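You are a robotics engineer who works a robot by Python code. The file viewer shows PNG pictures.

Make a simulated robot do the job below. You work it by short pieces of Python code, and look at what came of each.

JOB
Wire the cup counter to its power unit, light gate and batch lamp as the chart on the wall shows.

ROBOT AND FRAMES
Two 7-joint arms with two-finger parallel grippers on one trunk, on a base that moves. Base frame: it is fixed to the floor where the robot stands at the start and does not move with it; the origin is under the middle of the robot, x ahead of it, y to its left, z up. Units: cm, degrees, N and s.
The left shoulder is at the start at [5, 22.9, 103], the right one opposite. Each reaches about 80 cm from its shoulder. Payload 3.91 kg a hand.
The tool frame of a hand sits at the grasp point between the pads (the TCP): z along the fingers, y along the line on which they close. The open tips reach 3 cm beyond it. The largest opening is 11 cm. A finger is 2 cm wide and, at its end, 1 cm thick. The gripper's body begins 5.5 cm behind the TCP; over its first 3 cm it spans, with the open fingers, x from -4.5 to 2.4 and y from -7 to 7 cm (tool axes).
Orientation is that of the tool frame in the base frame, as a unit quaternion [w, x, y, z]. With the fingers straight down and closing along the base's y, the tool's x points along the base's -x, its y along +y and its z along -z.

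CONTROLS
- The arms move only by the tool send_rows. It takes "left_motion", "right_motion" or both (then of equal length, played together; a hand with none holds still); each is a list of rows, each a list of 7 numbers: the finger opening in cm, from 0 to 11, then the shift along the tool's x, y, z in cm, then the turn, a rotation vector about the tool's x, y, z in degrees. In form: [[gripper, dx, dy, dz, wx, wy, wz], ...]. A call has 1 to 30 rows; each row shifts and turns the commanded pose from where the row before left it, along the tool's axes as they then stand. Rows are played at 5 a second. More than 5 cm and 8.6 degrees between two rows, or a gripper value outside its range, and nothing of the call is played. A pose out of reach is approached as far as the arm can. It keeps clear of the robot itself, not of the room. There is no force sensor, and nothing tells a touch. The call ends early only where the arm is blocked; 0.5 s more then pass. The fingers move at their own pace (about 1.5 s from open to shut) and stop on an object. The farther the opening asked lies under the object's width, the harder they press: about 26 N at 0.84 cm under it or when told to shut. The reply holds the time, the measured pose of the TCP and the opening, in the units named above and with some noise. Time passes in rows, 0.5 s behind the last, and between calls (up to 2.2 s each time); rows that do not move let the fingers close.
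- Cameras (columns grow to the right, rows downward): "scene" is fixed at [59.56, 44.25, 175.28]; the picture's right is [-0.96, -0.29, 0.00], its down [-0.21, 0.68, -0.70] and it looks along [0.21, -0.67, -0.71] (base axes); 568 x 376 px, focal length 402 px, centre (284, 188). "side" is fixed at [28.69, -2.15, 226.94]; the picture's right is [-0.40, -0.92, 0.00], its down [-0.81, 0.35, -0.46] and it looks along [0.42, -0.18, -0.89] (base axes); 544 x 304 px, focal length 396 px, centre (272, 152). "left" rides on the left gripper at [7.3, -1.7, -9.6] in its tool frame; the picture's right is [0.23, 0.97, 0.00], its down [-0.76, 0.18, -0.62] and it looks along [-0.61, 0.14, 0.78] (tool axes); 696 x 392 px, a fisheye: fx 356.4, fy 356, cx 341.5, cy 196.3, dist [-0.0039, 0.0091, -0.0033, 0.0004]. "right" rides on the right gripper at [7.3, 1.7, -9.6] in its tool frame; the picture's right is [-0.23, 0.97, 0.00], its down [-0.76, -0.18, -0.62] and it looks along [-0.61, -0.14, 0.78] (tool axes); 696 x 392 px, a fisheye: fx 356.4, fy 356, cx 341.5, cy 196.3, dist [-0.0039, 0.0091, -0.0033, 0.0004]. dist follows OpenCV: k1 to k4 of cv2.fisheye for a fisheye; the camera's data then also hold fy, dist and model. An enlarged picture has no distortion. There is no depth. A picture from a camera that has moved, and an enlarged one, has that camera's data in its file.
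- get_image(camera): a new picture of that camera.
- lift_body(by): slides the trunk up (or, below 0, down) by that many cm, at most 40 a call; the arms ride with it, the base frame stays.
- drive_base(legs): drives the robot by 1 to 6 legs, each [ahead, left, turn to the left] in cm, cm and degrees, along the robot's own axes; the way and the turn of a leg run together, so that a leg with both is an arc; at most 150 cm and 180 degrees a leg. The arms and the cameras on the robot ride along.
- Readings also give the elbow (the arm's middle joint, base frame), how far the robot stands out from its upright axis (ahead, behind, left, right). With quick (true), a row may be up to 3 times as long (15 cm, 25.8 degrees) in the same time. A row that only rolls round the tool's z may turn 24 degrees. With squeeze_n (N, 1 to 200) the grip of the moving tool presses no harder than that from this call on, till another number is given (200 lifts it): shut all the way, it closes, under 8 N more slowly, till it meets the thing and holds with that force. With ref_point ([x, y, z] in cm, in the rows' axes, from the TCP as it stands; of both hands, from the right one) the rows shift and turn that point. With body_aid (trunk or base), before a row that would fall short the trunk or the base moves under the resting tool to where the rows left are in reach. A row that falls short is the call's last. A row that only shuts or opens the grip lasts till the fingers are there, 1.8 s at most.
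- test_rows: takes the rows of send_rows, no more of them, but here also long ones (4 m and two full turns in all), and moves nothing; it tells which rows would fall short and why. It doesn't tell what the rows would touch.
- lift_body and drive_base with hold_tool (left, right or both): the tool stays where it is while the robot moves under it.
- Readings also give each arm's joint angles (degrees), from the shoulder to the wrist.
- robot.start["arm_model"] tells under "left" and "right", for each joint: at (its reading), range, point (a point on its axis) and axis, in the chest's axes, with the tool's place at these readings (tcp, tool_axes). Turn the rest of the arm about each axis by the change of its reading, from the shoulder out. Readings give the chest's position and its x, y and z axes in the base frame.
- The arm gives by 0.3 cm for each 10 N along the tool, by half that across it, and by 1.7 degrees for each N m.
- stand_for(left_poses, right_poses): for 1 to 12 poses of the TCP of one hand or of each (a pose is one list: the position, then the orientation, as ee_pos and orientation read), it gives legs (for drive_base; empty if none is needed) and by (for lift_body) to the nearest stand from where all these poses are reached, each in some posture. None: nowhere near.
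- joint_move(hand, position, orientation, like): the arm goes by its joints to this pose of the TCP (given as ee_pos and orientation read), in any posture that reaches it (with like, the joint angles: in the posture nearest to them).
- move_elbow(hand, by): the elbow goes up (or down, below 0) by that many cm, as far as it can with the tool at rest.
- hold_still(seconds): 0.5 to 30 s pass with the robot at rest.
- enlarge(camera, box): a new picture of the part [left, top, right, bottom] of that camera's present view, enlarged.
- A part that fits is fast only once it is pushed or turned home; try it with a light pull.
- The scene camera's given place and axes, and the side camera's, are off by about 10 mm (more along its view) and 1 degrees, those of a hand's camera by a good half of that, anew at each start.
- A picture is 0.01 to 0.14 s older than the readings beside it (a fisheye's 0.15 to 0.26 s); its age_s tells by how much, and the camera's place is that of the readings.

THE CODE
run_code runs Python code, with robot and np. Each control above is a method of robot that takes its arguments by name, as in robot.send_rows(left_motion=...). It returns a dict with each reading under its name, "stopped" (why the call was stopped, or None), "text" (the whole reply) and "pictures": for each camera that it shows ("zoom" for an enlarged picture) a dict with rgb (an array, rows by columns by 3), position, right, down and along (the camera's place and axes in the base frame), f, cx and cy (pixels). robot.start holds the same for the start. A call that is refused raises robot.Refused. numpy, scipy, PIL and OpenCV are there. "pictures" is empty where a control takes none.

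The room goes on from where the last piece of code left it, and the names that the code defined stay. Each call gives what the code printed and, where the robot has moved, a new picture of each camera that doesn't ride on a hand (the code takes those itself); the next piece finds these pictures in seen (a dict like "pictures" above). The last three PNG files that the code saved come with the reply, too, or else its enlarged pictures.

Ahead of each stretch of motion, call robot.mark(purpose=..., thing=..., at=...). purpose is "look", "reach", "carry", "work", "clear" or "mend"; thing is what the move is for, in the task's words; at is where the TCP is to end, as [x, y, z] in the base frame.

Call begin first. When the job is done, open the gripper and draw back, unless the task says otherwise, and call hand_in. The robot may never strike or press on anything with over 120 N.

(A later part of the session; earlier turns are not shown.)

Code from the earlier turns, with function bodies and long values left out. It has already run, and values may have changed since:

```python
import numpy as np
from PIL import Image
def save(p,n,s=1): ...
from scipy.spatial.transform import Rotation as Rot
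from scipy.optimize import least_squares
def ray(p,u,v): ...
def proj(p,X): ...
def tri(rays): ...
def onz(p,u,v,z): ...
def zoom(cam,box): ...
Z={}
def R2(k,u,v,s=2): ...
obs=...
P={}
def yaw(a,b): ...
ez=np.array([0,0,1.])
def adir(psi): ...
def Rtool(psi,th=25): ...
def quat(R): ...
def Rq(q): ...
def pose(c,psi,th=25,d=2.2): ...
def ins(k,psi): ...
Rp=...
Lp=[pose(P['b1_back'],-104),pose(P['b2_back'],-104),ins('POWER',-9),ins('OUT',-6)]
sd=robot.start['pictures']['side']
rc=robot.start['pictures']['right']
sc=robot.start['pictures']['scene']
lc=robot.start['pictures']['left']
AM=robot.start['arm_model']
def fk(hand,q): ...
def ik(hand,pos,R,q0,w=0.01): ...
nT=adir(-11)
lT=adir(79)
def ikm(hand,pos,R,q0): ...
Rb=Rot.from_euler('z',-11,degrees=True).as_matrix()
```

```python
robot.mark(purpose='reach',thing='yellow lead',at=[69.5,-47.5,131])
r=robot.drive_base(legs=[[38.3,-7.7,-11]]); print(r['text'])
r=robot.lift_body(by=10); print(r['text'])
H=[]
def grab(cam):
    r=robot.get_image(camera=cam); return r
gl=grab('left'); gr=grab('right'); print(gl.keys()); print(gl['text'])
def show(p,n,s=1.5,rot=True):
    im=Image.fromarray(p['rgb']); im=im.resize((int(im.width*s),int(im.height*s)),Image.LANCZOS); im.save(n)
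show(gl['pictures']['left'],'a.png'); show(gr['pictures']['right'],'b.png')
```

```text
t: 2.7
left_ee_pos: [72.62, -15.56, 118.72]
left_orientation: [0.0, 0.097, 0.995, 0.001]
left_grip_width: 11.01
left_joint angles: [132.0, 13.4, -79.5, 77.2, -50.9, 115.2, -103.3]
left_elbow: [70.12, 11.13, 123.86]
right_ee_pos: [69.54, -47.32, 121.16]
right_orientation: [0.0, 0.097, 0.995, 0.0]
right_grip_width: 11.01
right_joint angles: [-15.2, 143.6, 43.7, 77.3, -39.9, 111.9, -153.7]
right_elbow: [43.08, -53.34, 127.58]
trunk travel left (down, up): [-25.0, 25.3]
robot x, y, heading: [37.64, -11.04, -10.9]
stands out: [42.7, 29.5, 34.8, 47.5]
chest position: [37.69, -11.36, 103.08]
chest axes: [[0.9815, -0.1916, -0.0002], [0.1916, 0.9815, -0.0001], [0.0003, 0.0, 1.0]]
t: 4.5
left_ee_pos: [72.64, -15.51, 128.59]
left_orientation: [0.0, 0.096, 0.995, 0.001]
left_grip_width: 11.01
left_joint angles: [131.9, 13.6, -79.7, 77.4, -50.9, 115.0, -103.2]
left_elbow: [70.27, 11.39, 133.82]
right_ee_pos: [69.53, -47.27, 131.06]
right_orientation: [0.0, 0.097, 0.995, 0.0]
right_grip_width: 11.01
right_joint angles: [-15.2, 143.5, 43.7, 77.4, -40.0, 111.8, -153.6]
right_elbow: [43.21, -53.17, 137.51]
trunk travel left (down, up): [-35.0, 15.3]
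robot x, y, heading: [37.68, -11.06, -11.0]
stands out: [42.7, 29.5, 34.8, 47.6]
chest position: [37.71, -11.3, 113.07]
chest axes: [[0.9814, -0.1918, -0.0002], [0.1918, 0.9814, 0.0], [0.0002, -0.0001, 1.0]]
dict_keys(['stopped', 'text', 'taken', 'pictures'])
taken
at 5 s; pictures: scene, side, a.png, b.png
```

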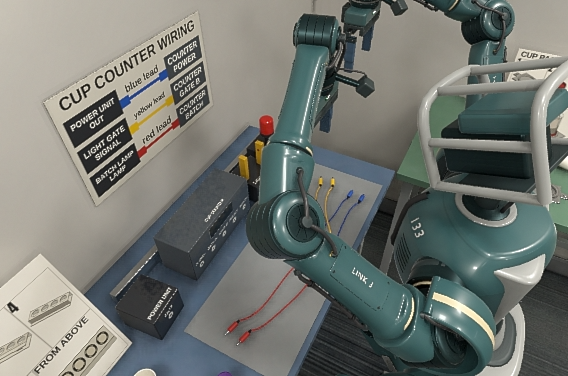

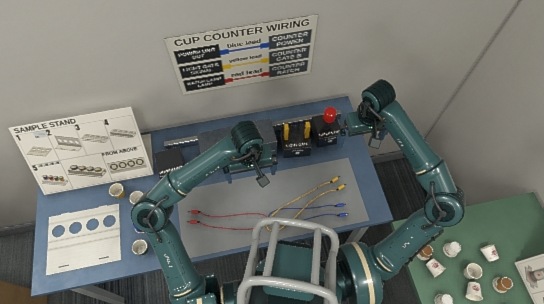

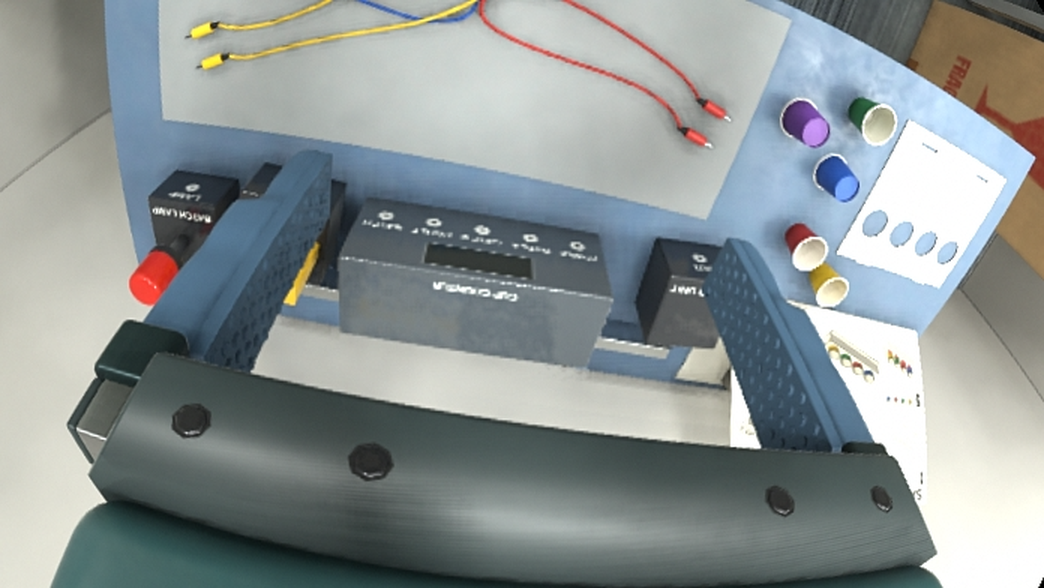

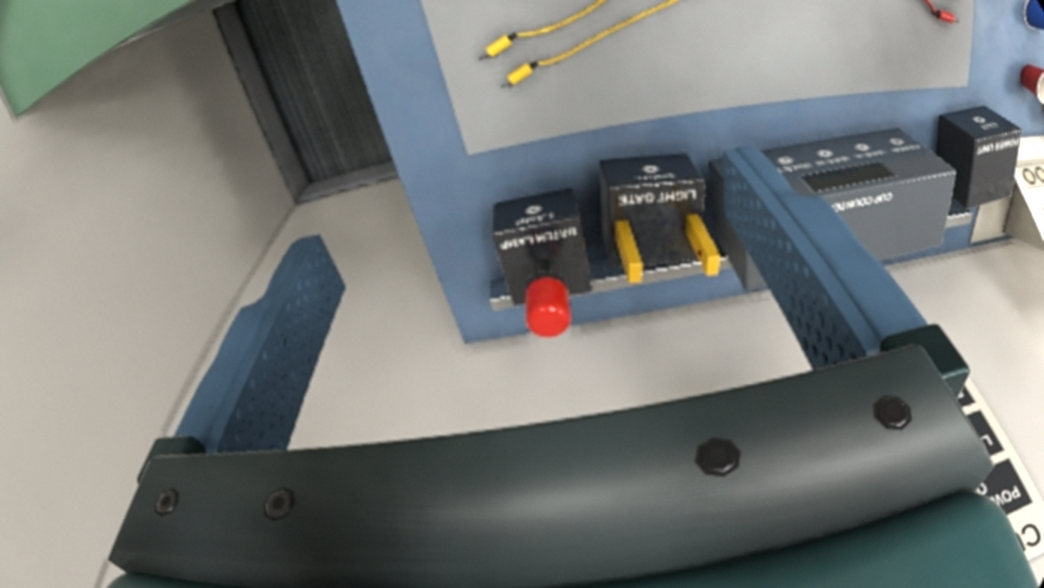

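```python
for i in range(4):
    p=grab('right')['pictures']['right']; print(p['position'],np.round(p['along'],4).tolist())
Z['r0']=gr['pictures']['right']; Z['l0']=gl['pictures']['left']; Z['rs']=rc; Z['ls']=lc
Z['r0a']=zoom('right',[310,85,490,185]); Z['r0b']=zoom('right',[490,60,690,170]); Z['r0c']=zoom('right',[280,0,440,110])
for k,n in zip(['r0a','r0b','r0c'],'abc'):
    save(Z[k],n+'.png',1.5); print({a:(np.round(b,4).tolist() if a!='model' else b) for a,b in Z[k].items() if a!='rgb'},Z[k]['rgb'].shape)
import os; print(os.listdir('.'))
```

```text
[ 62.68 -44.27 140.77] [0.568, -0.2561, -0.7821]
[ 62.68 -44.27 140.77] [0.568, -0.2561, -0.7821]
[ 62.68 -44.27 140.77] [0.568, -0.2561, -0.7821]
[ 62.68 -44.27 140.77] [0.568, -0.2561, -0.7821]
{'position': [62.68, -44.27, 140.77], 'right': [0.4106, 0.9119, -0.0003], 'down': [0.7133, -0.321, 0.623], 'along': [0.568, -0.2561, -0.7821], 'f': 1263.5, 'cx': 115.6, 'cy': 585.5, 'age_s': 0.24} (696, 696, 3)
{'position': [62.68, -44.27, 140.77], 'right': [0.4106, 0.9119, -0.0003], 'down': [0.7133, -0.321, 0.623], 'along': [0.568, -0.2561, -0.7821], 'f': 595.5, 'cx': -264.3, 'cy': 559.3, 'age_s': 0.24} (696, 696, 3)
{'position': [62.68, -44.27, 140.77], 'right': [0.4106, 0.9119, -0.0003], 'down': [0.7133, -0.321, 0.623], 'along': [0.568, -0.2561, -0.7821], 'f': 1358.2, 'cx': 264.4, 'cy': 946.5, 'age_s': 0.24} (696, 696, 3)
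['now.json', '.link', '.new', 'a.png', '.mark', 'c.png', '.shown', 'printed.txt', 'pics', 'b.png']
at 5 s; pictures: a.png, b.png, c.png
```

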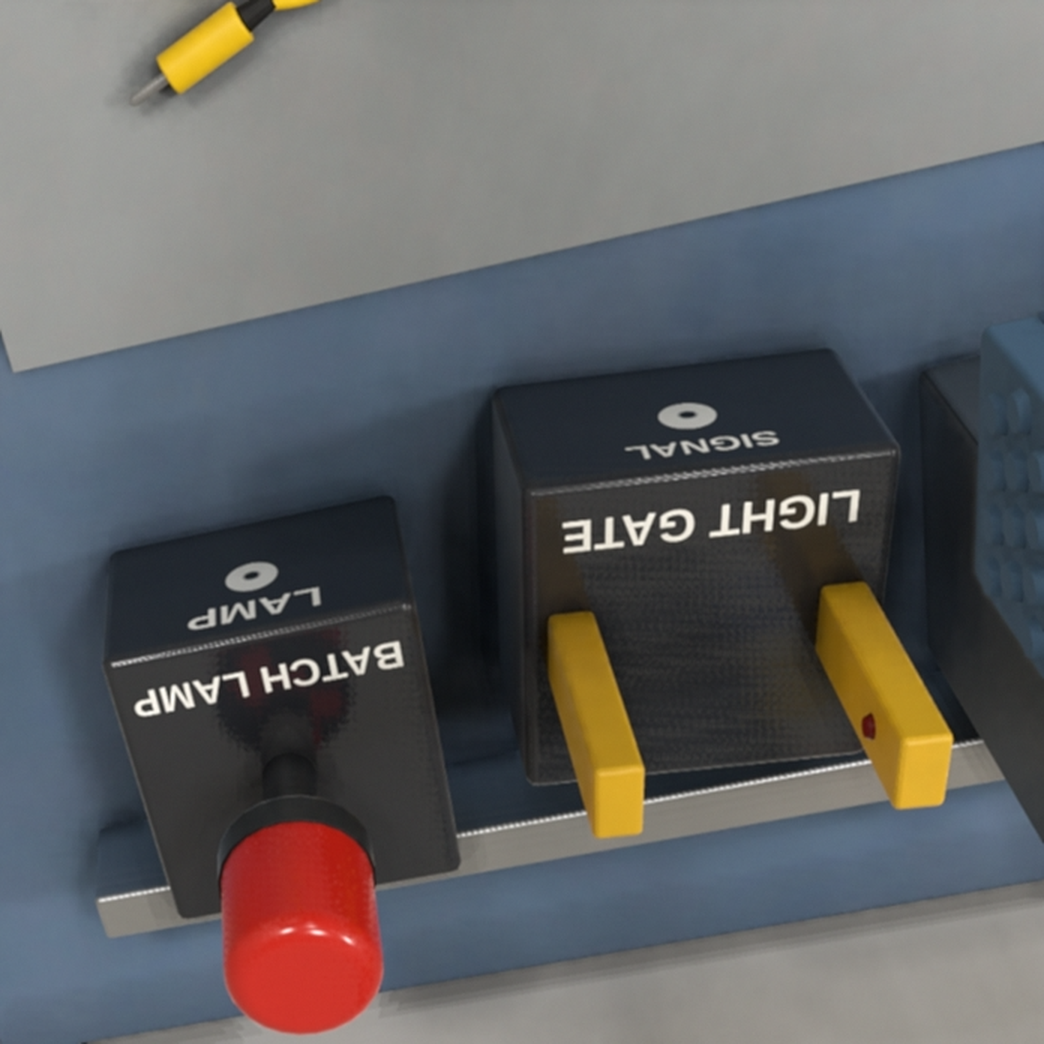

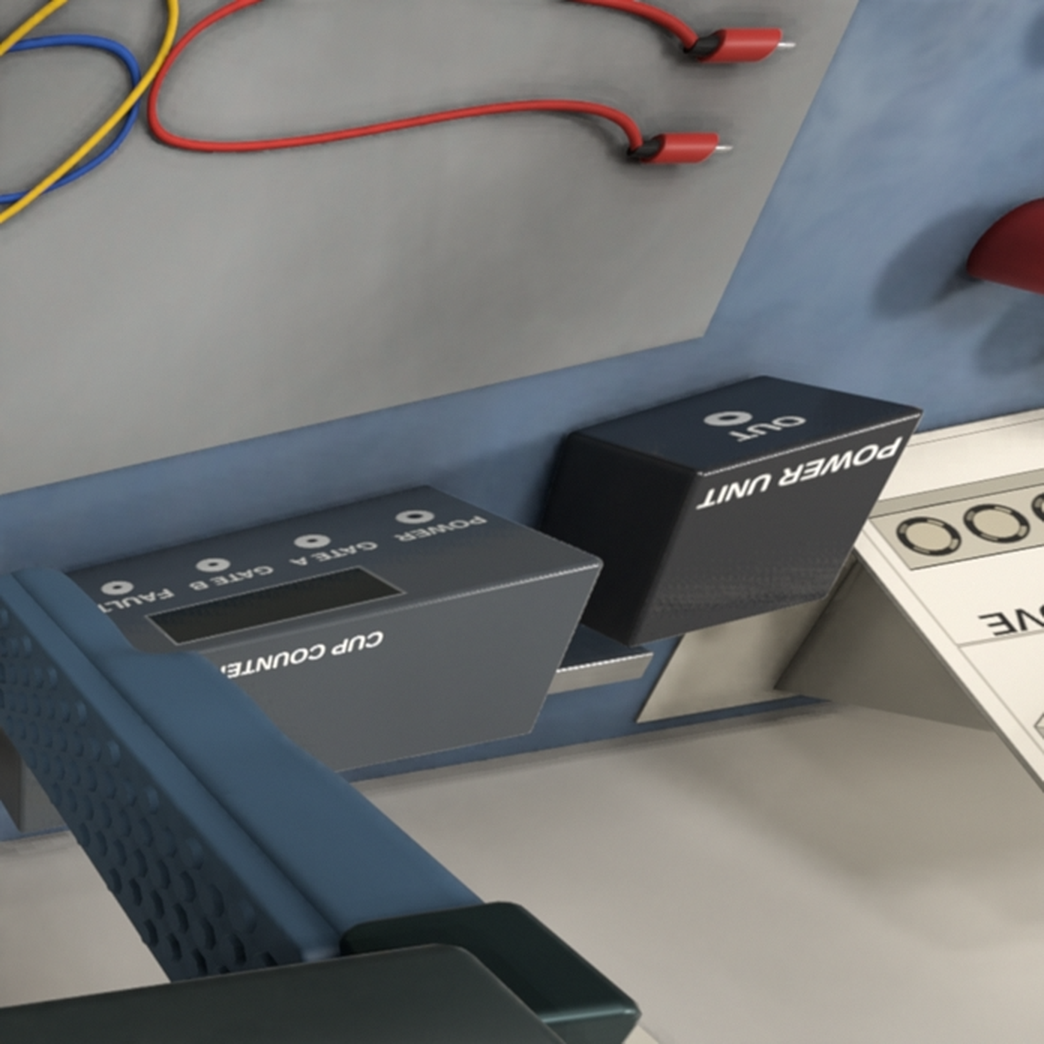

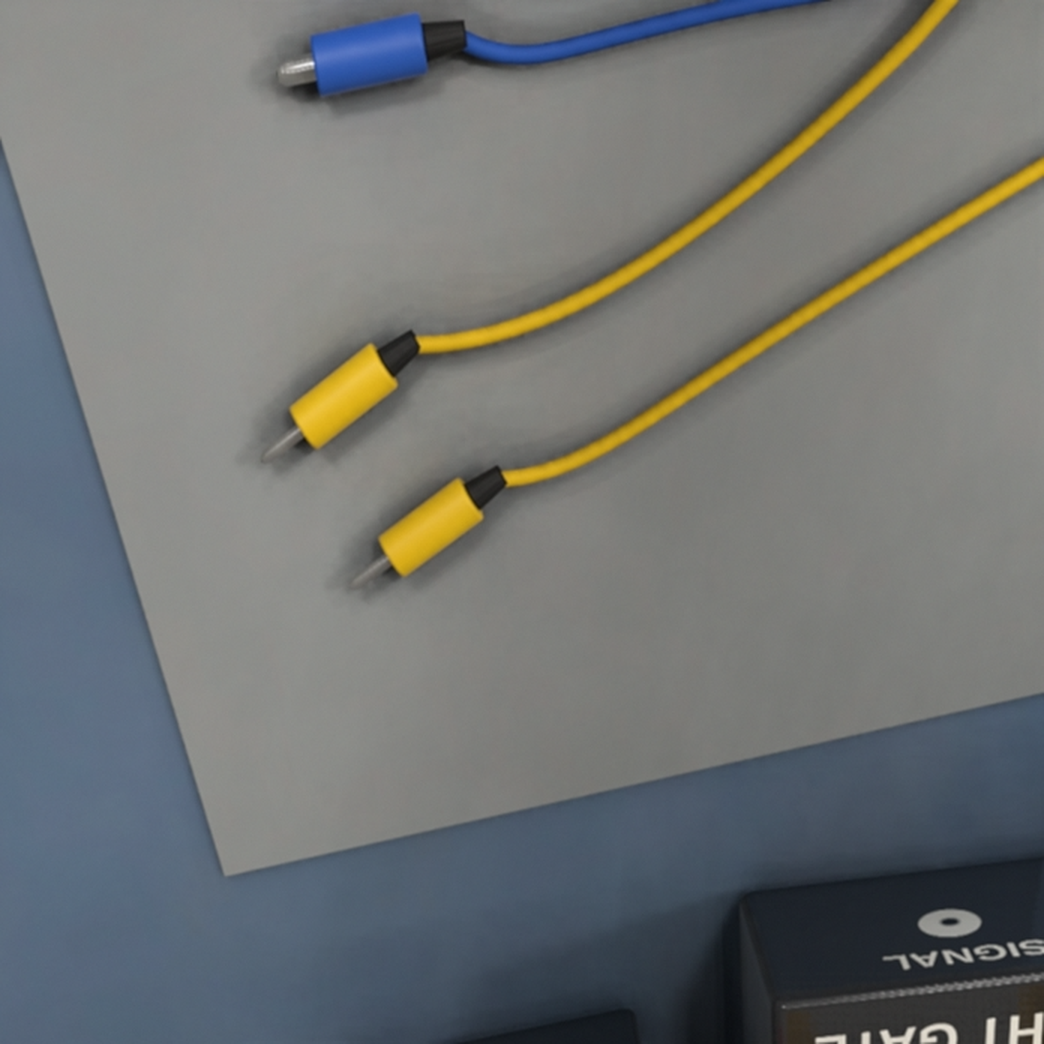

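```python
Z['l0a']=zoom('left',[220,90,420,230]); Z['l0b']=zoom('left',[370,40,530,200]); Z['l0c']=zoom('left',[90,0,240,150])
for k,n in zip(['l0a','l0b','l0c'],'abc'):
    save(Z[k],n+'.png',1.5); print(Z[k]['f'])
```

```text
1165.1
1261.4
1012.9
at 5 s; pictures: a.png, b.png, c.png
```

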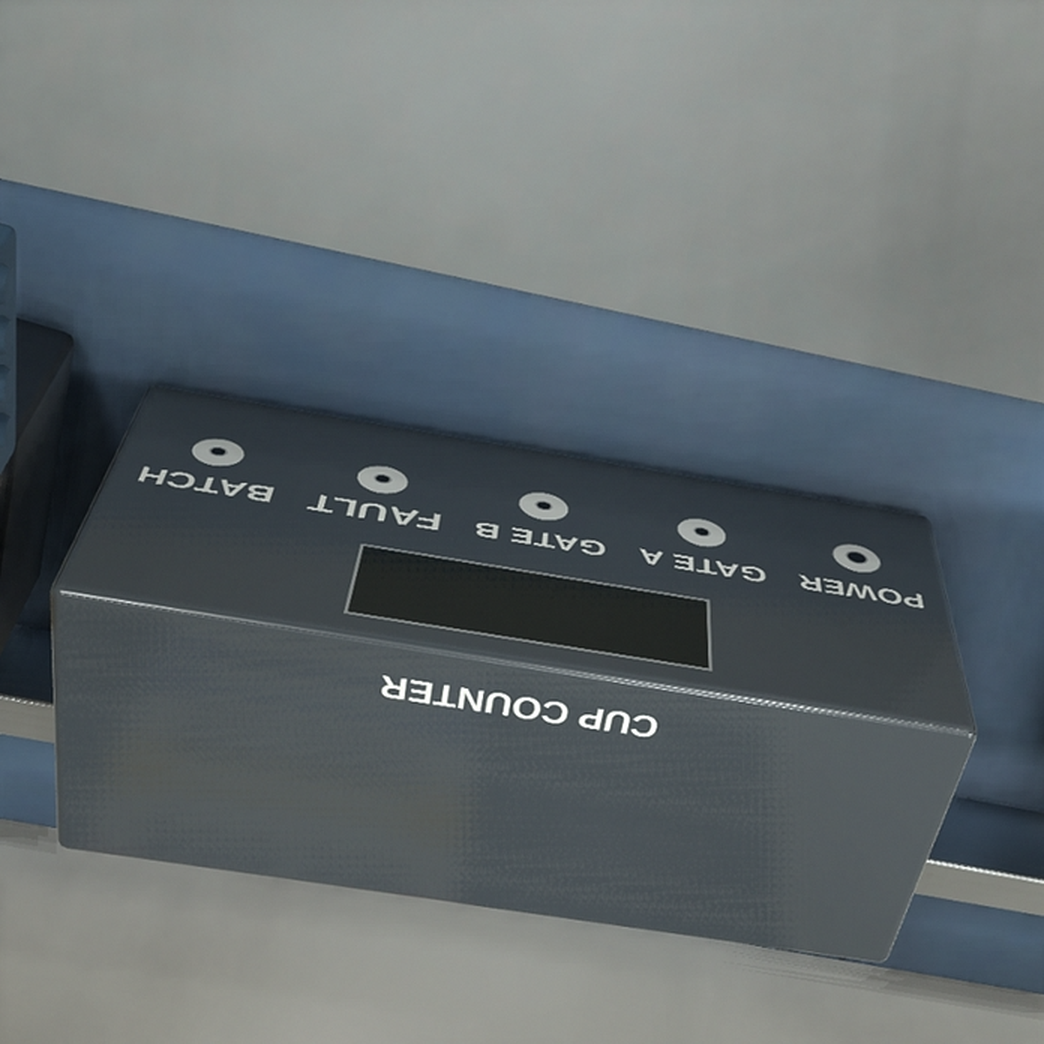

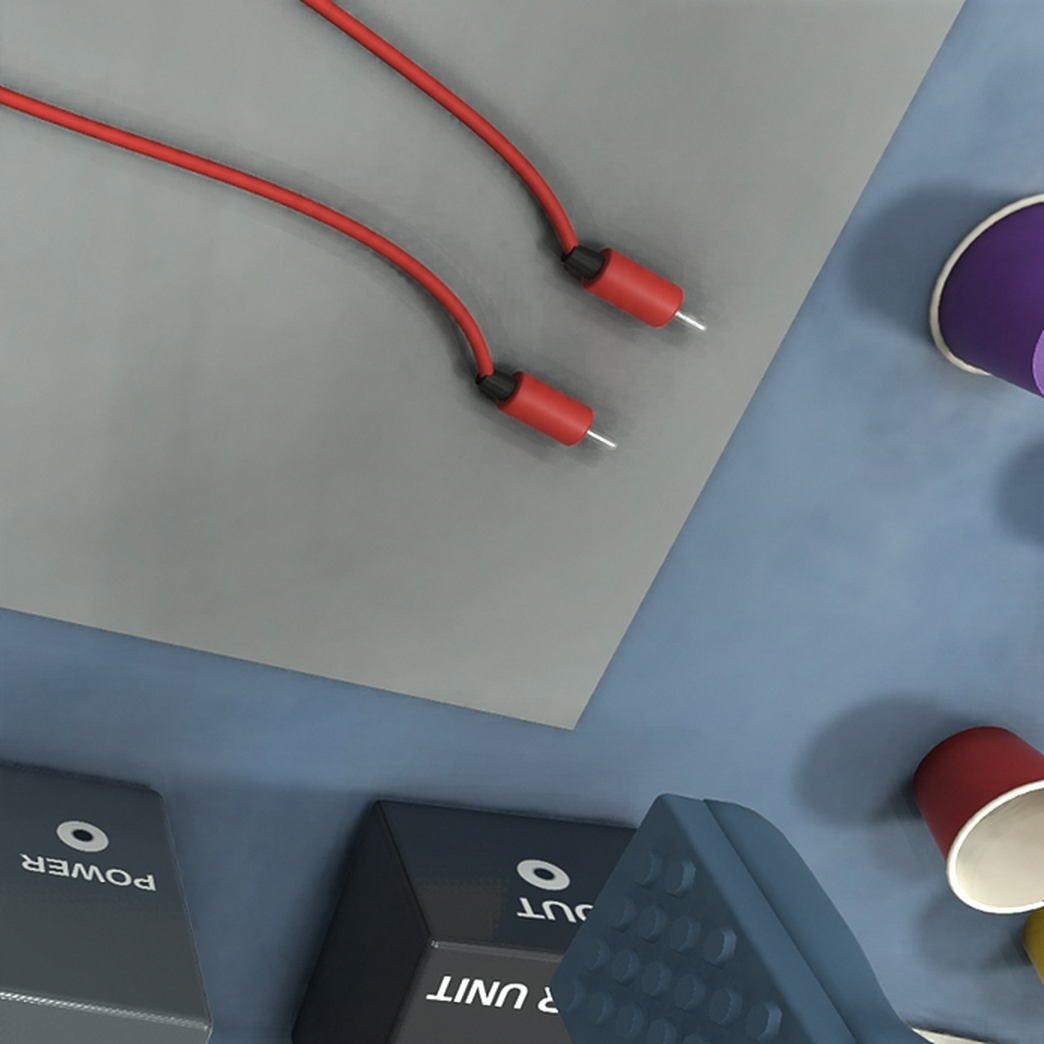

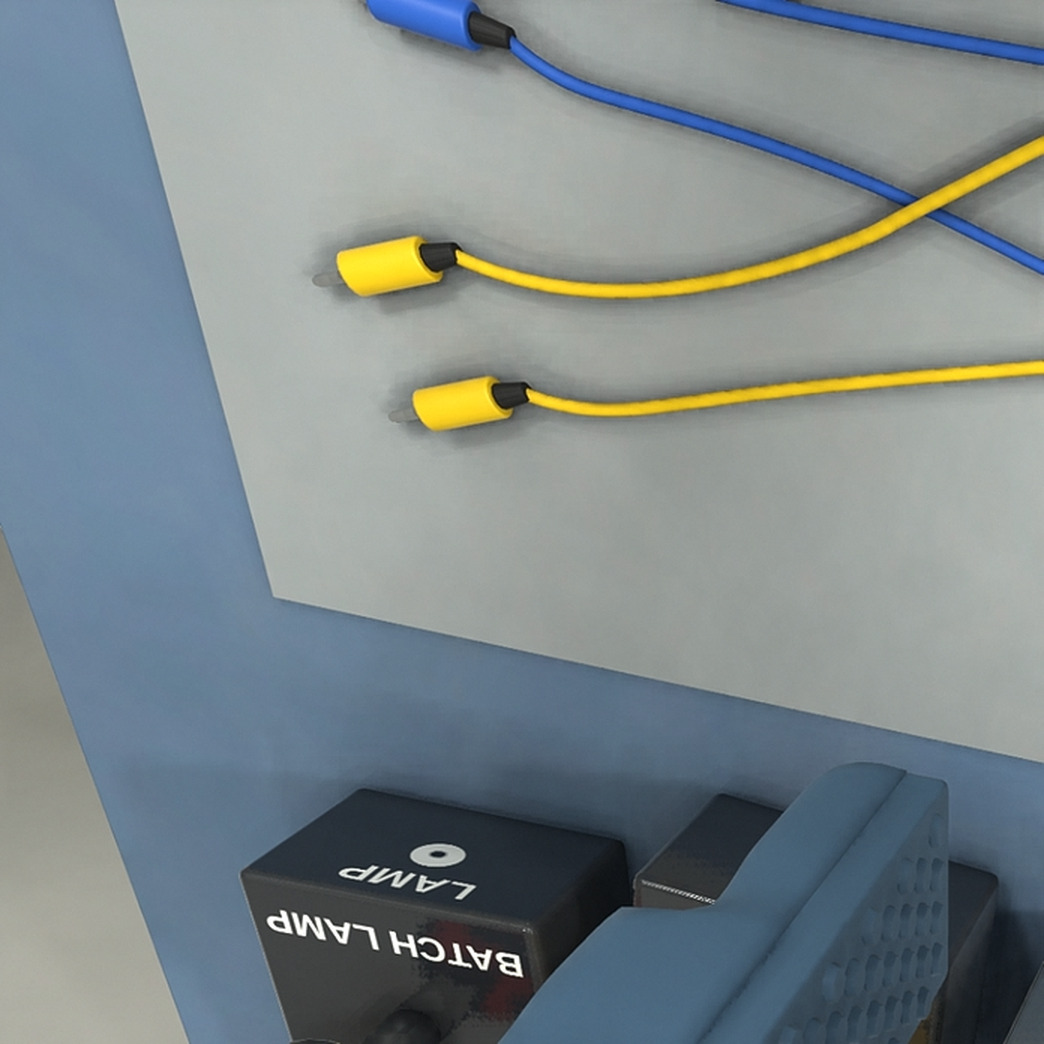

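```python
OB=[]  # (point, picture, u, v, sigma px)
def add(pic,s,d,sig=1.0):
    for k,(u,v) in d.items(): OB.append((k,pic,u/s,v/s,sig))
for k,o in obs.items():
    rough=k[:3] in('pu_','cc_','lg_','bl_')
    for pic,u,v in o: OB.append((k,pic,u/2,v/2,2.5 if rough else (0.5 if k.isupper() else 1.0)))
add('r0a',1.5,{'SIGNAL':(687.5,415),'LAMP':(251,576),'mat_br':(14,372)},.6)
add('r0a',1.5,{'lg_tl':(897,453),'lg_tr':(527,493),'bl_tl':(411,604),'bl_tr':(108,665),'lg_bl':(832,350),'lg_br':(494,389),'bl_br':(113,551)},3)
add('r0b',1.5,{'OUT':(729,418),'POWER':(415,516.5),'GATEA':(312,541),'GATEB':(213,565),'FAULT':(118,588),'mat_bl':(704,336)},.6)
add('r0b',1.5,{'r1_tip':(732,147),'r2_tip':(795,44),'pu_tl':(922,410),'pu_tr':(700,474),'cc_tl':(601,562)},2)
add('r0c',1.5,{'mat_br':(225,876),'SIGNAL':(949.5,922)},.6)
add('r0c',1.5,{'y1_tip':(352,587),'y2_tip':(262,461),'b1_tip':(278,74),'y1_back':(472,498),'y2_back':(386,364),'b1_back':(424,44),'y1_end':(503,477),'y2_end':(417,342),'b1_end':(466,36)},1.5)
add('l0a',1.5,{'BATCH':(218,451.5),'FAULT':(382,478.5),'GATEB':(543,505.5),'GATEA':(701,532),'POWER':(856.5,558)},.6)
add('l0a',1.5,{'cc_tl':(975,735),'cc_tr':(54,592)},3)
add('l0b',1.5,{'POWER':(82.5,836),'OUT':(543.5,874.5),'mat_bl':(574,729)},.6)
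add('l0b',1.5,{'r1_tip':(616,446),'r2_tip':(706,328),'r1_end':(483,382),'r2_end':(569,257),'pu_tr':(431,941)},2)
add('l0c',1.5,{'LAMP':(438,854),'mat_br':(273,597)},.6)
add('l0c',1.5,{'y1_tip':(389,416),'y2_tip':(313,281),'y1_end':(527,392),'y2_end':(456,253),'b1_end':(511,39),'bl_tl':(529,924),'bl_tr':(242,873)},2)
add('rs',1.5,{'mat_br':(380,404),'mat_fr':(335,247),'b1_tip':(405,303),'b2_tip':(402,276)},1.0)
add('ls',1.5,{'mat_fr':(34,164),'r2_tip':(482,407)},1.0)
CAM={}
def camof(k):
    if k in CAM: return CAM[k]
    return 'scene' if k.startswith('sc') else 'side' if k.startswith('sd') else 'right' if k[0]=='r' else 'left'
def standof(k): return tuple(np.round(Z[k]['position'],2))
def corr(p,e,n=None):
    C=np.column_stack([p['right'],p['down'],p['along']]); U,_,Vt=np.linalg.svd(C); C=U@Vt
    if n is not None: e=e+n
    C2=C@Rot.from_rotvec(np.radians(e[3:])).as_matrix()
    q=dict(p); q['position']=p['position']+C@e[:3]; q['right'],q['down'],q['along']=C2.T; return q
E={c:np.zeros(6) for c in ['scene','side','left','right']}; N={}
EXTRA=[]
def BA(verbose=True):
    global E,N,COV
    names=sorted({o[0] for o in OB}); cams=list(E); pics=sorted({o[1] for o in OB})
    stands=sorted({standof(k) for k in pics if camof(k) in('left','right')})
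    for k in names:
        if k not in P: P[k]=tri([ray(corr(Z[o[1]],E[camof(o[1])]),o[2],o[3]) for o in OB if o[0]==k])[0]
    x0=np.concatenate([E[c] for c in cams]+[N.get(s,np.zeros(6)) for s in stands]+[P[k] for k in names])
    def un(x):
        e={c:x[6*i:6*i+6] for i,c in enumerate(cams)}; o=6*len(cams)
        n={s:x[o+6*i:o+6*i+6] for i,s in enumerate(stands)}; o+=6*len(stands)
        return e,n,{k:x[o+3*i:o+3*i+3] for i,k in enumerate(names)}
    st={k:standof(k) for k in pics}
    def f(x):
        e,n,pt=un(x); cp={k:corr(Z[k],e[camof(k)],n.get(st[k])) for k in pics}
        r=[(proj(cp[o[1]],pt[o[0]])-o[2:4])/o[4] for o in OB]
        for c in cams: r.append(e[c]/(np.array([1,1,1.5,.8,.8,.8]) if c in('scene','side') else np.array([.4,.4,.5,.5,.5,.5])))
        for s in stands: r.append(n[s]/np.array([.04,.04,.04,.08,.08,.08]))
        zs=[pt[k][2] for k in ('mat_bl','mat_br','mat_fr')]; r.append((zs-np.mean(zs))/.03)
        zs=[pt[k][2] for k in ('POWER','GATEA','GATEB','FAULT','BATCH')]; r.append((zs-np.mean(zs))/.01)
        for g in EXTRA: r.append(np.atleast_1d(g(e,n,pt)))
        return np.concatenate(r)
    s=least_squares(f,x0,loss='soft_l1',f_scale=2,max_nfev=30); e,n,pt=un(s.x)
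    E={c:e[c].copy() for c in cams}; N={k:v.copy() for k,v in n.items()}; P.update({k:v.copy() for k,v in pt.items()})
    sdv=un(np.sqrt(np.diag(np.linalg.pinv(s.jac.T@s.jac))))
    res=s.fun[:2*len(OB)].reshape(-1,2)
    print('rms',np.sqrt((res**2).mean()),'bad',[(o[0],o[1],np.round(r,1).tolist()) for o,r in zip(OB,res) if np.abs(r).max()>3])
    for c in cams: print(c,E[c],sdv[0][c])
    if verbose:
        for k in names: print(k,P[k],sdv[2][k])
    return sdv
def cp(k): return corr(Z[k],E[camof(k)],N.get(standof(k)))
_=BA()
for a,b in [('pu_tl','pu_tr'),('POWER','BATCH'),('cc_tl','cc_tr'),('lg_tl','lg_tr'),('bl_tl','bl_tr'),('mat_bl','mat_br'),('r1_end','r1_tip'),('r2_end','r2_tip'),('y1_end','y1_tip'),('y2_end','y2_tip'),('b1_end','b1_tip'),('b2_end','b2_tip'),('r1_back','r1_front')]: print(a,b,np.round(yaw(a,b),2))
```

```text
rms 0.3382744354534651 bad []
scene [-0.4   0.03  0.54  0.31 -0.15  0.84] [0.47 0.45 0.47 0.19 0.19 0.19]
side [-0.16 -0.27  0.68  0.05  0.02 -0.34] [0.63 0.65 0.49 0.27 0.24 0.18]
left [ 0.05 -0.07 -0.32 -0.28 -0.78 -0.09] [0.29 0.31 0.35 0.25 0.17 0.16]
right [ 0.04 -0.08  0.01  0.03 -0.42 -0.1 ] [0.28 0.3  0.34 0.28 0.17 0.18]
BATCH [ 95.78 -29.87  86.37] [0.39 0.33 0.41]
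FAULT [ 96.64 -24.33  86.37] [0.4  0.33 0.41]
GATEA [ 98.38 -13.25  86.37] [0.41 0.35 0.41]
GATEB [ 97.51 -18.79  86.37] [0.41 0.34 0.41]
LAMP [ 91.5  -54.92  86.31] [0.38 0.32 0.42]
OUT [100.17   7.67  86.4 ] [0.44 0.4  0.4 ]
POWER [99.25 -7.71 86.37] [0.42 0.36 0.41]
SIGNAL [ 91.83 -40.54  86.31] [0.38 0.31 0.42]
b1_back [ 66.87 -45.84  82.99] [0.36 0.29 0.41]
b1_end [ 67.12 -44.88  82.95] [0.36 0.29 0.41]
b1_tip [ 65.99 -49.2   83.08] [0.36 0.29 0.41]
b2_back [ 63.13 -44.85  83.05] [0.36 0.3  0.43]
b2_end [ 63.33 -43.93  82.96] [0.36 0.3  0.43]
b2_tip [ 62.26 -48.21  83.12] [0.36 0.3  0.42]
bl_br [ 90.79 -59.76  82.25] [0.46 0.39 0.66]
bl_tl [ 92.49 -50.14  89.77] [0.41 0.35 0.49]
bl_tr [ 90.75 -59.62  89.71] [0.4  0.37 0.49]
cc_bl [99.9  -4.72 82.59] [0.52 0.42 0.71]
cc_tl [99.92 -4.66 95.23] [0.43 0.37 0.42]
cc_tr [ 95.38 -32.88  95.41] [0.47 0.38 0.59]
lg_bl [ 93.54 -35.5   82.6 ] [0.43 0.34 0.53]
lg_br [ 90.41 -45.79  82.45] [0.43 0.34 0.57]
lg_tl [ 93.64 -35.5   89.72] [0.42 0.33 0.49]
lg_tr [ 90.45 -45.7   89.69] [0.42 0.33 0.53]
mat_bl [96.95  8.92 82.39] [0.45 0.4  0.41]
mat_br [ 83.52 -59.79  82.38] [0.38 0.31 0.41]
mat_fr [ 57.05 -54.5   82.39] [0.35 0.29 0.41]
pu_backl [111.54  11.43  90.37] [0.57 0.45 0.67]
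pu_backr [110.6    1.69  90.47] [0.56 0.44 0.66]
pu_br [100.07   2.77  82.36] [0.53 0.43 0.71]
pu_tl [100.83  12.44  90.69] [0.46 0.42 0.42]
pu_tr [99.87  2.88 90.76] [0.44 0.39 0.42]
r1_back [85.29  3.7  83.08] [0.42 0.37 0.43]
r1_end [84.91  2.79 82.99] [0.42 0.37 0.41]
r1_front [86.3   6.13 83.14] [0.42 0.38 0.43]
r1_tip [86.89  7.31 82.99] [0.43 0.38 0.4 ]
r2_back [81.71  5.26 83.12] [0.42 0.37 0.43]
r2_end [81.32  4.36 83.02] [0.41 0.37 0.41]
r2_front [82.72  7.69 83.16] [0.42 0.38 0.43]
r2_tip [83.32  8.89 83.  ] [0.42 0.38 0.4 ]
y1_back [ 76.57 -48.74  82.99] [0.37 0.3  0.42]
y1_end [ 76.42 -47.8   82.95] [0.37 0.3  0.42]
y1_tip [ 77.31 -52.64  82.98] [0.37 0.3  0.42]
y2_back [ 72.7  -49.49  83.03] [0.36 0.29 0.42]
y2_end [ 72.55 -48.57  82.97] [0.36 0.29 0.42]
y2_tip [ 73.45 -53.43  82.95] [0.36 0.3  0.42]
pu_tl pu_tr [-95.71   9.61]
POWER BATCH [-98.9   22.43]
cc_tl cc_tr [-99.14  28.58]
lg_tl lg_tr [-107.34   10.69]
bl_tl bl_tr [-100.38    9.63]
mat_bl mat_br [-101.06   70.01]
r1_end r1_tip [66.34  4.94]
r2_end r2_tip [66.23  4.95]
y1_end y1_tip [-79.56   4.91]
y2_end y2_tip [-79.52   4.94]
b1_end b1_tip [-104.6     4.47]
b2_end b2_tip [-104.08    4.42]
r1_back r1_front [67.35  2.63]
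at 5 s; pictures: none, as the robot has not moved
```

```python
last=r
def chest(): 
    return np.array(last['chest position']),np.array(last['chest axes']).T
def loc(p):
    c,Rb=chest(); return Rb.T@(np.array(p[:3])-c),Rb.T@Rq(p[3:])
def ctr(k,back=1.15):
    a=P[k+'_tip']-P[k+'_end']; a[2]=0; a/=np.linalg.norm(a); c=P[k+'_end']+a*(0.95+back); c[2]=83.0; return c,np.degrees(np.arctan2(a[1],a[0]))
c0,Rb=chest()
for hand,p in [('right',pose(*ctr('y1'))),('right',ins('GATEB',-9)),('right',ins('SIGNAL',-17)),('right',pose(*ctr('r1'))),('right',pose(*ctr('r2'))),('right',ins('LAMP',-10)),('left',pose(*ctr('b1'))),('left',pose(*ctr('b2'))),('left',ins('POWER',-9)),('left',ins('OUT',-6))]:
    pos,R=loc(p); q,e=ikm(hand,pos,R,np.array([85,30,-100,80,-117,80,-140.])); print(hand,np.round(q),round(e,2),Rb@fk(hand,q)[2][3]+c0)
c,psi=ctr('y1'); pg=pose(c+np.array([0,0,12])-3*adir(psi),psi); pos,R=loc(pg); print(pg)
q0=np.array(last['right_joint angles'])
for qi in ([85,51,-102,112,-117,94,-48],[85,51,-102,112,63,-94,132]):
    q1,e=ikm('right',pos,R,np.array(qi,float)); print('target',np.round(q1),e)
    for s in np.linspace(0,1,9):
        p,Rr,pts=fk('right',q0+(q1-q0)*s); print(round(s,2),Rb@p+c0,Rb@Rr[:,2],'wr',Rb@pts[5]+c0,'el',Rb@pts[3]+c0)
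```

```text
right [  89.   50. -109.  108. -117.   88.  -49.] 0.0 [ 54.83 -60.96 111.89]
right [  88.    3. -102.   69. -112.   69. -109.] 0.0 [ 68.76 -40.21 111.57]
right [  87.   39. -100.   95. -117.   68. -110.] 0.0 [ 59.76 -57.07 111.52]
right [  87.  -17. -109.   65.  -90.   47. -172.] 1.59 [ 68.82 -29.84 110.9 ]
right [  79.  -16.  -99.   67. -101.   56. -171.] 0.0 [ 68.33 -29.73 107.27]
right [  84.   54.  -94.   86. -108.   59. -143.] 0.0 [ 52.87 -62.02 110.69]
left [  90.  -23. -111.   72.  -91.   44. -172.] 3.16 [ 71.64  -8.69 112.23]
left [  86.  -23. -108.   74.  -93.   48. -172.] 1.02 [ 71.53  -8.71 110.72]
left [  88.   34. -100.   91. -116.   67. -113.] 0.0 [ 76.26  20.57 111.67]
left [  83.   57.  -94.   97. -115.   64. -128.] 0.0 [ 70.    30.96 110.61]
[76.08897378023812, -46.00522337273643, 96.99387713148063, 0.16633840481174358, 0.6246580788421399, 0.7503040570699133, -0.13848336205609516]
target [ 111.   47. -114.  114.  -98.   94.  -47.] 0.00019798981680369275
0.0 [ 69.56 -47.36 131.08] [-0. -0. -1.] wr [ 69.56 -47.34 150.08] el [ 42.91 -53.3  137.53]
0.12 [ 63.73 -58.99 128.62] [ 0.07  0.01 -1.  ] wr [ 62.32 -59.2  147.57] el [ 35.45 -57.31 134.22]
0.25 [ 59.03 -66.44 121.61] [ 0.1   0.09 -0.99] wr [ 57.18 -68.13 140.44] el [ 30.67 -60.7  128.36]
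0.38 [ 58.15 -68.75 112.31] [ 0.08  0.19 -0.98] wr [ 56.61 -72.43 130.88] el [ 29.54 -63.34 121.5 ]
0.5 [ 61.23 -66.27 103.89] [ 0.03  0.27 -0.96] wr [ 60.72 -71.32 122.2 ] el [ 32.1  -65.09 115.45]
0.62 [ 66.28 -60.5   98.42] [-0.04  0.25 -0.97] wr [ 67.12 -65.22 116.8 ] el [ 37.49 -65.76 111.8 ]
0.75 [ 70.98 -53.7   96.01] [-0.08  0.11 -0.99] wr [ 72.59 -55.85 114.82] el [ 44.21 -65.17 111.51]
0.88 [ 74.18 -48.26  95.73] [-0.05 -0.13 -0.99] wr [ 75.06 -45.87 114.56] el [ 50.51 -63.22 114.65]
1.0 [ 76.09 -46.    97.  ] [ 0.08 -0.42 -0.91] wr [ 74.63 -38.11 114.22] el [ 54.88 -59.87 120.52]
target [ 109.   48. -111.  114.   81.  -96.  132.] 0.00029501587627055604
0.0 [ 69.56 -47.36 131.08] [-0. -0. -1.] wr [ 69.56 -47.34 150.08] el [ 42.91 -53.3  137.53]
0.12 [ 70.81 -51.72 132.18] [ 0.44  0.39 -0.81] wr [ 62.44 -59.05 147.58] el [ 35.56 -57.29 134.25]
0.25 [ 72.38 -57.97 134.54] [ 0.79  0.52 -0.32] wr [ 57.36 -67.9  140.59] el [ 30.81 -60.66 128.48]
0.38 [ 74.43 -66.06 133.98] [0.93 0.33 0.15] wr [ 56.69 -72.25 131.18] el [ 29.6  -63.3  121.69]
0.5 [ 78.95 -71.46 127.4 ] [ 0.97 -0.01  0.26] wr [ 60.59 -71.31 122.52] el [ 32.01 -65.06 115.62]
0.62 [ 85.57 -68.71 116.71] [ 0.98 -0.17 -0.02] wr [ 66.85 -65.45 117.  ] el [ 37.24 -65.76 111.83]
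0.75 [ 89.11 -58.31 106.19] [ 0.88 -0.11 -0.46] wr [ 72.34 -56.24 114.87] el [ 43.88 -65.22 111.27]
0.88 [ 85.23 -48.26  98.71] [ 0.54 -0.11 -0.83] wr [ 74.95 -46.21 114.56] el [ 50.26 -63.35 114.08]
1.0 [ 76.09 -46.    97.  ] [ 0.08 -0.42 -0.91] wr [ 74.63 -38.11 114.22] el [ 54.88 -60.11 119.65]
at 5 s; pictures: none, as the robot has not moved
```

```python
lamp,_=tri([ray(cp('r0a'),302/1.5,978/1.5),ray(cp('sd1'),720/2,98/2)]); print('lamp top',lamp,_)
post,_=tri([ray(cp('r0a'),619/1.5,801/1.5),ray(cp('sc2'),565/2,142/2)]); print('post top',post,_)
print('wall n',onz(cp('sc2'),500/2,34/2,82.4),onz(cp('sc2'),500/2,34/2,82.4)@nT)
def jpath(hand,pg,qi,obst):
    pos,R=loc(pg); q0=np.array(last[hand+'_joint angles']); q1,e=ikm(hand,pos,R,np.array(qi,float)); print('target',np.round(q1),round(e,3))
    for s in np.linspace(0,1,11):
        p,Rr,pts=fk(hand,q0+(q1-q0)*s); p=Rb@p+c0; Rw=Rb@Rr
        ptsT=[p+Rw@np.array(v) for v in ([0,6.5,3],[0,-6.5,3],[0,0,3],[8,0,-9.6],[-4.5,7,-5.5],[-4.5,-7,-5.5])]
        print(round(s,1),p,Rw[:,2],'minz %.1f maxn %.1f'%(min(t[2] for t in ptsT),max(t@nT for t in ptsT)),'d',[round(min(np.linalg.norm(t-o) for t in ptsT),1) for o in obst],'el',Rb@pts[3]+c0)
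    return q1
c,psi=ctr('y1'); pg=pose(c+np.array([0,0,17])-5*adir(psi),psi); print(pg)
q1=jpath('right',pg,[85,51,-102,112,63,-94,132],[lamp,post])
```

```text
lamp top [ 97.43 -56.16  99.28] [0.03695622449743847, 0.03695622449744865]
post top [ 95.8  -46.03  98.3 ] [0.007996482197124764, 0.007996482197115587]
wall n [110.58 -73.71  82.4 ] 122.61409666294723
[75.72647520835457, -44.038349003239894, 101.99387713148063, 0.16633840481174358, 0.6246580788421399, 0.7503040570699133, -0.13848336205609516]
target [ 119.   44. -114.  114.   90.  -97.  133.] 0.0
0.0 [ 69.56 -47.36 131.08] [-0. -0. -1.] minz 128.1 maxn 81.8 d [np.float64(41.0), np.float64(39.2)] el [ 42.91 -53.3  137.53]
0.1 [ 70.14 -50.65 132.32] [ 0.37  0.34 -0.87] minz 126.5 maxn 84.2 d [np.float64(40.7), np.float64(40.0)] el [ 36.44 -56.61 135.05]
0.2 [ 71.02 -54.98 134.9 ] [ 0.69  0.53 -0.49] minz 129.0 maxn 86.6 d [np.float64(41.6), np.float64(41.4)] el [ 31.72 -59.52 130.62]
0.3 [ 72.   -61.07 136.77] [ 0.87  0.5  -0.03] minz 131.3 maxn 88.8 d [np.float64(44.0), np.float64(45.3)] el [ 29.4  -61.99 125.09]
0.4 [ 74.11 -67.48 135.4 ] [0.92 0.26 0.29] minz 126.1 maxn 91.5 d [np.float64(39.7), np.float64(44.1)] el [ 29.76 -63.92 119.5 ]
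0.5 [ 78.67 -70.89 130.02] [ 0.94 -0.    0.33] minz 122.3 maxn 95.4 d [np.float64(32.2), np.float64(36.9)] el [ 32.57 -65.22 114.92]
0.6 [ 84.95 -68.3  122.26] [ 0.99 -0.12  0.12] minz 114.4 maxn 99.4 d [np.float64(22.8), np.float64(27.9)] el [ 37.21 -65.77 112.21]
0.7 [ 89.61 -59.91 114.3 ] [ 0.97 -0.07 -0.24] minz 108.9 maxn 102.9 d [np.float64(15.6), np.float64(18.1)] el [ 42.74 -65.44 111.88]
0.8 [ 89.33 -49.95 107.4 ] [ 0.79  0.01 -0.61] minz 102.5 maxn 100.8 d [np.float64(8.7), np.float64(9.2)] el [ 48.13 -64.16 114.  ]
0.9 [ 83.85 -43.88 102.6 ] [ 0.46 -0.09 -0.88] minz 97.8 maxn 96.2 d [np.float64(17.1), np.float64(8.8)] el [ 52.41 -61.88 118.24]
1.0 [ 75.72 -44.04 102.  ] [ 0.08 -0.42 -0.91] minz 99.3 maxn 89.9 d [np.float64(19.3), np.float64(13.6)] el [ 54.87 -58.62 123.91]
at 5 s; pictures: none, as the robot has not moved
```

```python
pg=pose(c+np.array([-3,0,18.5])-4*adir(psi),psi)
pos,R=loc(pg); q1,e=ikm('right',pos,R,np.array([105,48,-108,114,80,-96,132.])); print(q1,e)
tgt=pose(c,psi)
robot.mark(purpose='reach',thing='yellow lead, first plug',at=tgt[:3])
last=robot.joint_move(hand='right',position=pg[:3],orientation=pg[3:],like=[float(v) for v in q1]); print(last['text'])
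Z['r1']=grab('right')['pictures']['right']; show(Z['r1'],'a.png')
```

```text
[ 123.28   48.79 -113.83  119.52   91.56  -99.    133.13] 0.000328044842543676
t: 10.9
left_ee_pos: [72.72, -15.41, 128.56]
left_orientation: [0.0, 0.096, 0.995, 0.001]
left_grip_width: 11.01
left_joint angles: [132.3, 13.5, -79.9, 77.0, -50.7, 115.0, -103.5]
left_elbow: [69.94, 11.33, 134.09]
right_ee_pos: [72.96, -45.08, 103.44]
right_orientation: [0.167, 0.624, 0.75, -0.139]
right_grip_width: 11.01
right_joint angles: [124.6, 48.5, -115.2, 119.5, 92.0, -98.3, 132.9]
right_elbow: [52.05, -59.92, 124.64]
trunk travel left (down, up): [-35.0, 15.3]
robot x, y, heading: [37.68, -11.06, -11.0]
stands out: [47.9, 29.5, 34.8, 51.7]
chest position: [37.69, -11.29, 113.02]
chest axes: [[0.9814, -0.1918, 0.0001], [0.1918, 0.9814, 0.0], [-0.0001, 0.0, 1.0]]
at 11 s; pictures: scene, side, a.png
```

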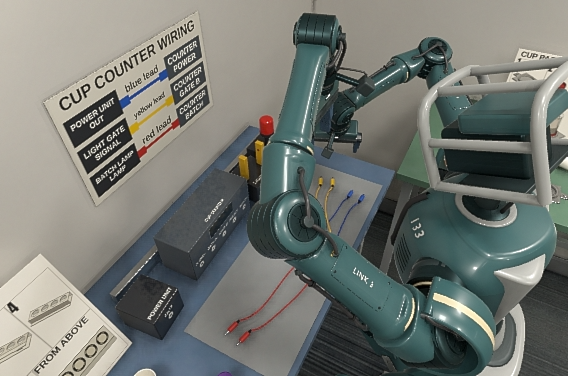

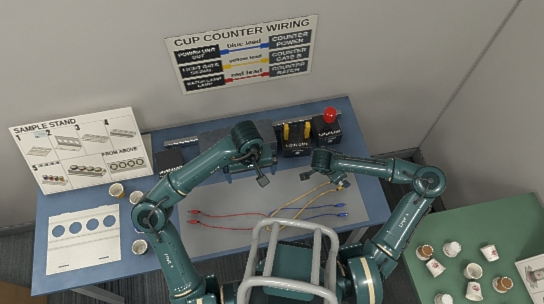

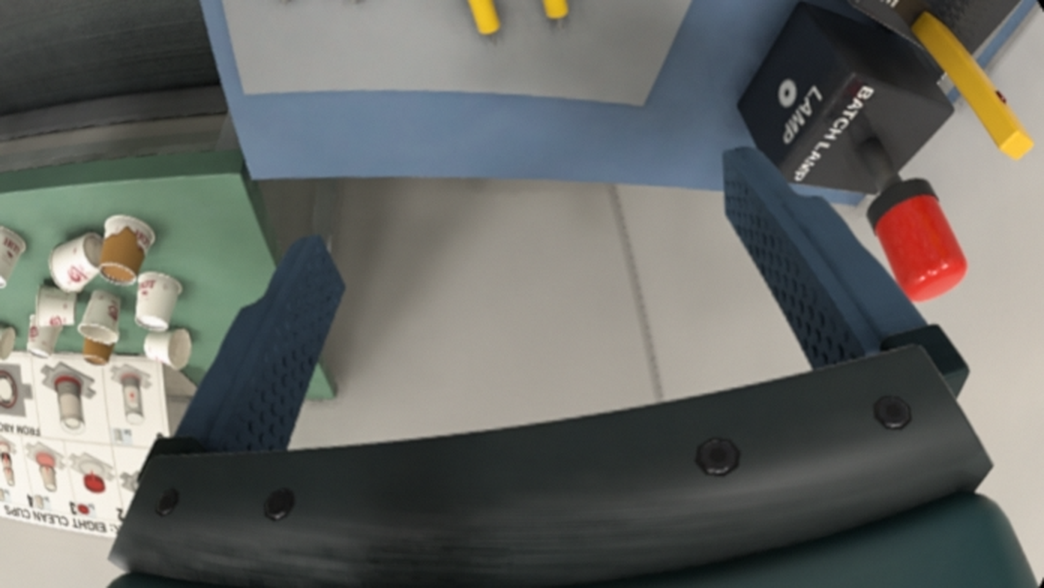

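```python
from PIL import ImageDraw
def zat(name,cam,X,half=30,base=None):
    p=corr(base or grab(cam)['pictures'][cam],E[cam]); u,v=proj(p,X); h,w=p['rgb'].shape[:2]
    box=[max(0,u-half),max(0,v-half),min(w,u+half),min(h,v+half)]
    if box[2]-box[0]<2*half-1: box[0],box[2]=(0,2*half) if u<w/2 else (w-2*half,w)
    if box[3]-box[1]<2*half-1: box[1],box[3]=(0,2*half) if v<h/2 else (h-2*half,h)
    Z[name]=zoom(cam,np.round(box)); CAM[name]=cam; return Z[name]
def over(name,fn,pts=(),s=1.5,lines=()):
    p=cp(name); im=Image.fromarray(p['rgb']); im=im.resize((int(im.width*s),int(im.height*s)),Image.LANCZOS); d=ImageDraw.Draw(im)
    for k in pts:
        X=P[k] if isinstance(k,str) else k
        if (X-p['position'])@p['along']<0: continue
        u,v=proj(p,X)*s
        if 0<=u<im.width and 0<=v<im.height:
            d.ellipse([u-2,v-2,u+2,v+2],fill=(255,0,255))
            if isinstance(k,str): print(name,k,round(u,1),round(v,1))
    for L in lines: d.line([tuple(proj(p,X)*s) for X in L],fill=(0,255,0),width=1)
    im.save(fn)
Z['r1a']=zoom('right',[300,0,440,90]); Z['r1b']=zoom('right',[470,10,580,120]); Z['r1c']=zoom('right',[130,0,260,100])
for k,n in zip(['r1a','r1b','r1c'],'abc'): over(k,n+'.png',list(P))
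```

```text
r1a y1_tip 541.6 359.7
r1a y1_back 494.9 25.0
r1a y2_tip 229.4 445.3
r1a y2_back 139.9 131.0
r1a y2_end 117.7 40.6
r1a mat_br 917.5 740.1
r1b LAMP 438.8 574.0
r1b lg_tr 948.8 10.6
r1b bl_tl 845.8 422.5
r1b bl_tr 319.0 983.7
r1b bl_br 171.5 651.5
r1c b1_tip 849.0 271.0
r1c b2_tip 516.6 218.1
r1c mat_fr 379.9 647.1
at 11 s; pictures: a.png, b.png, c.png
```

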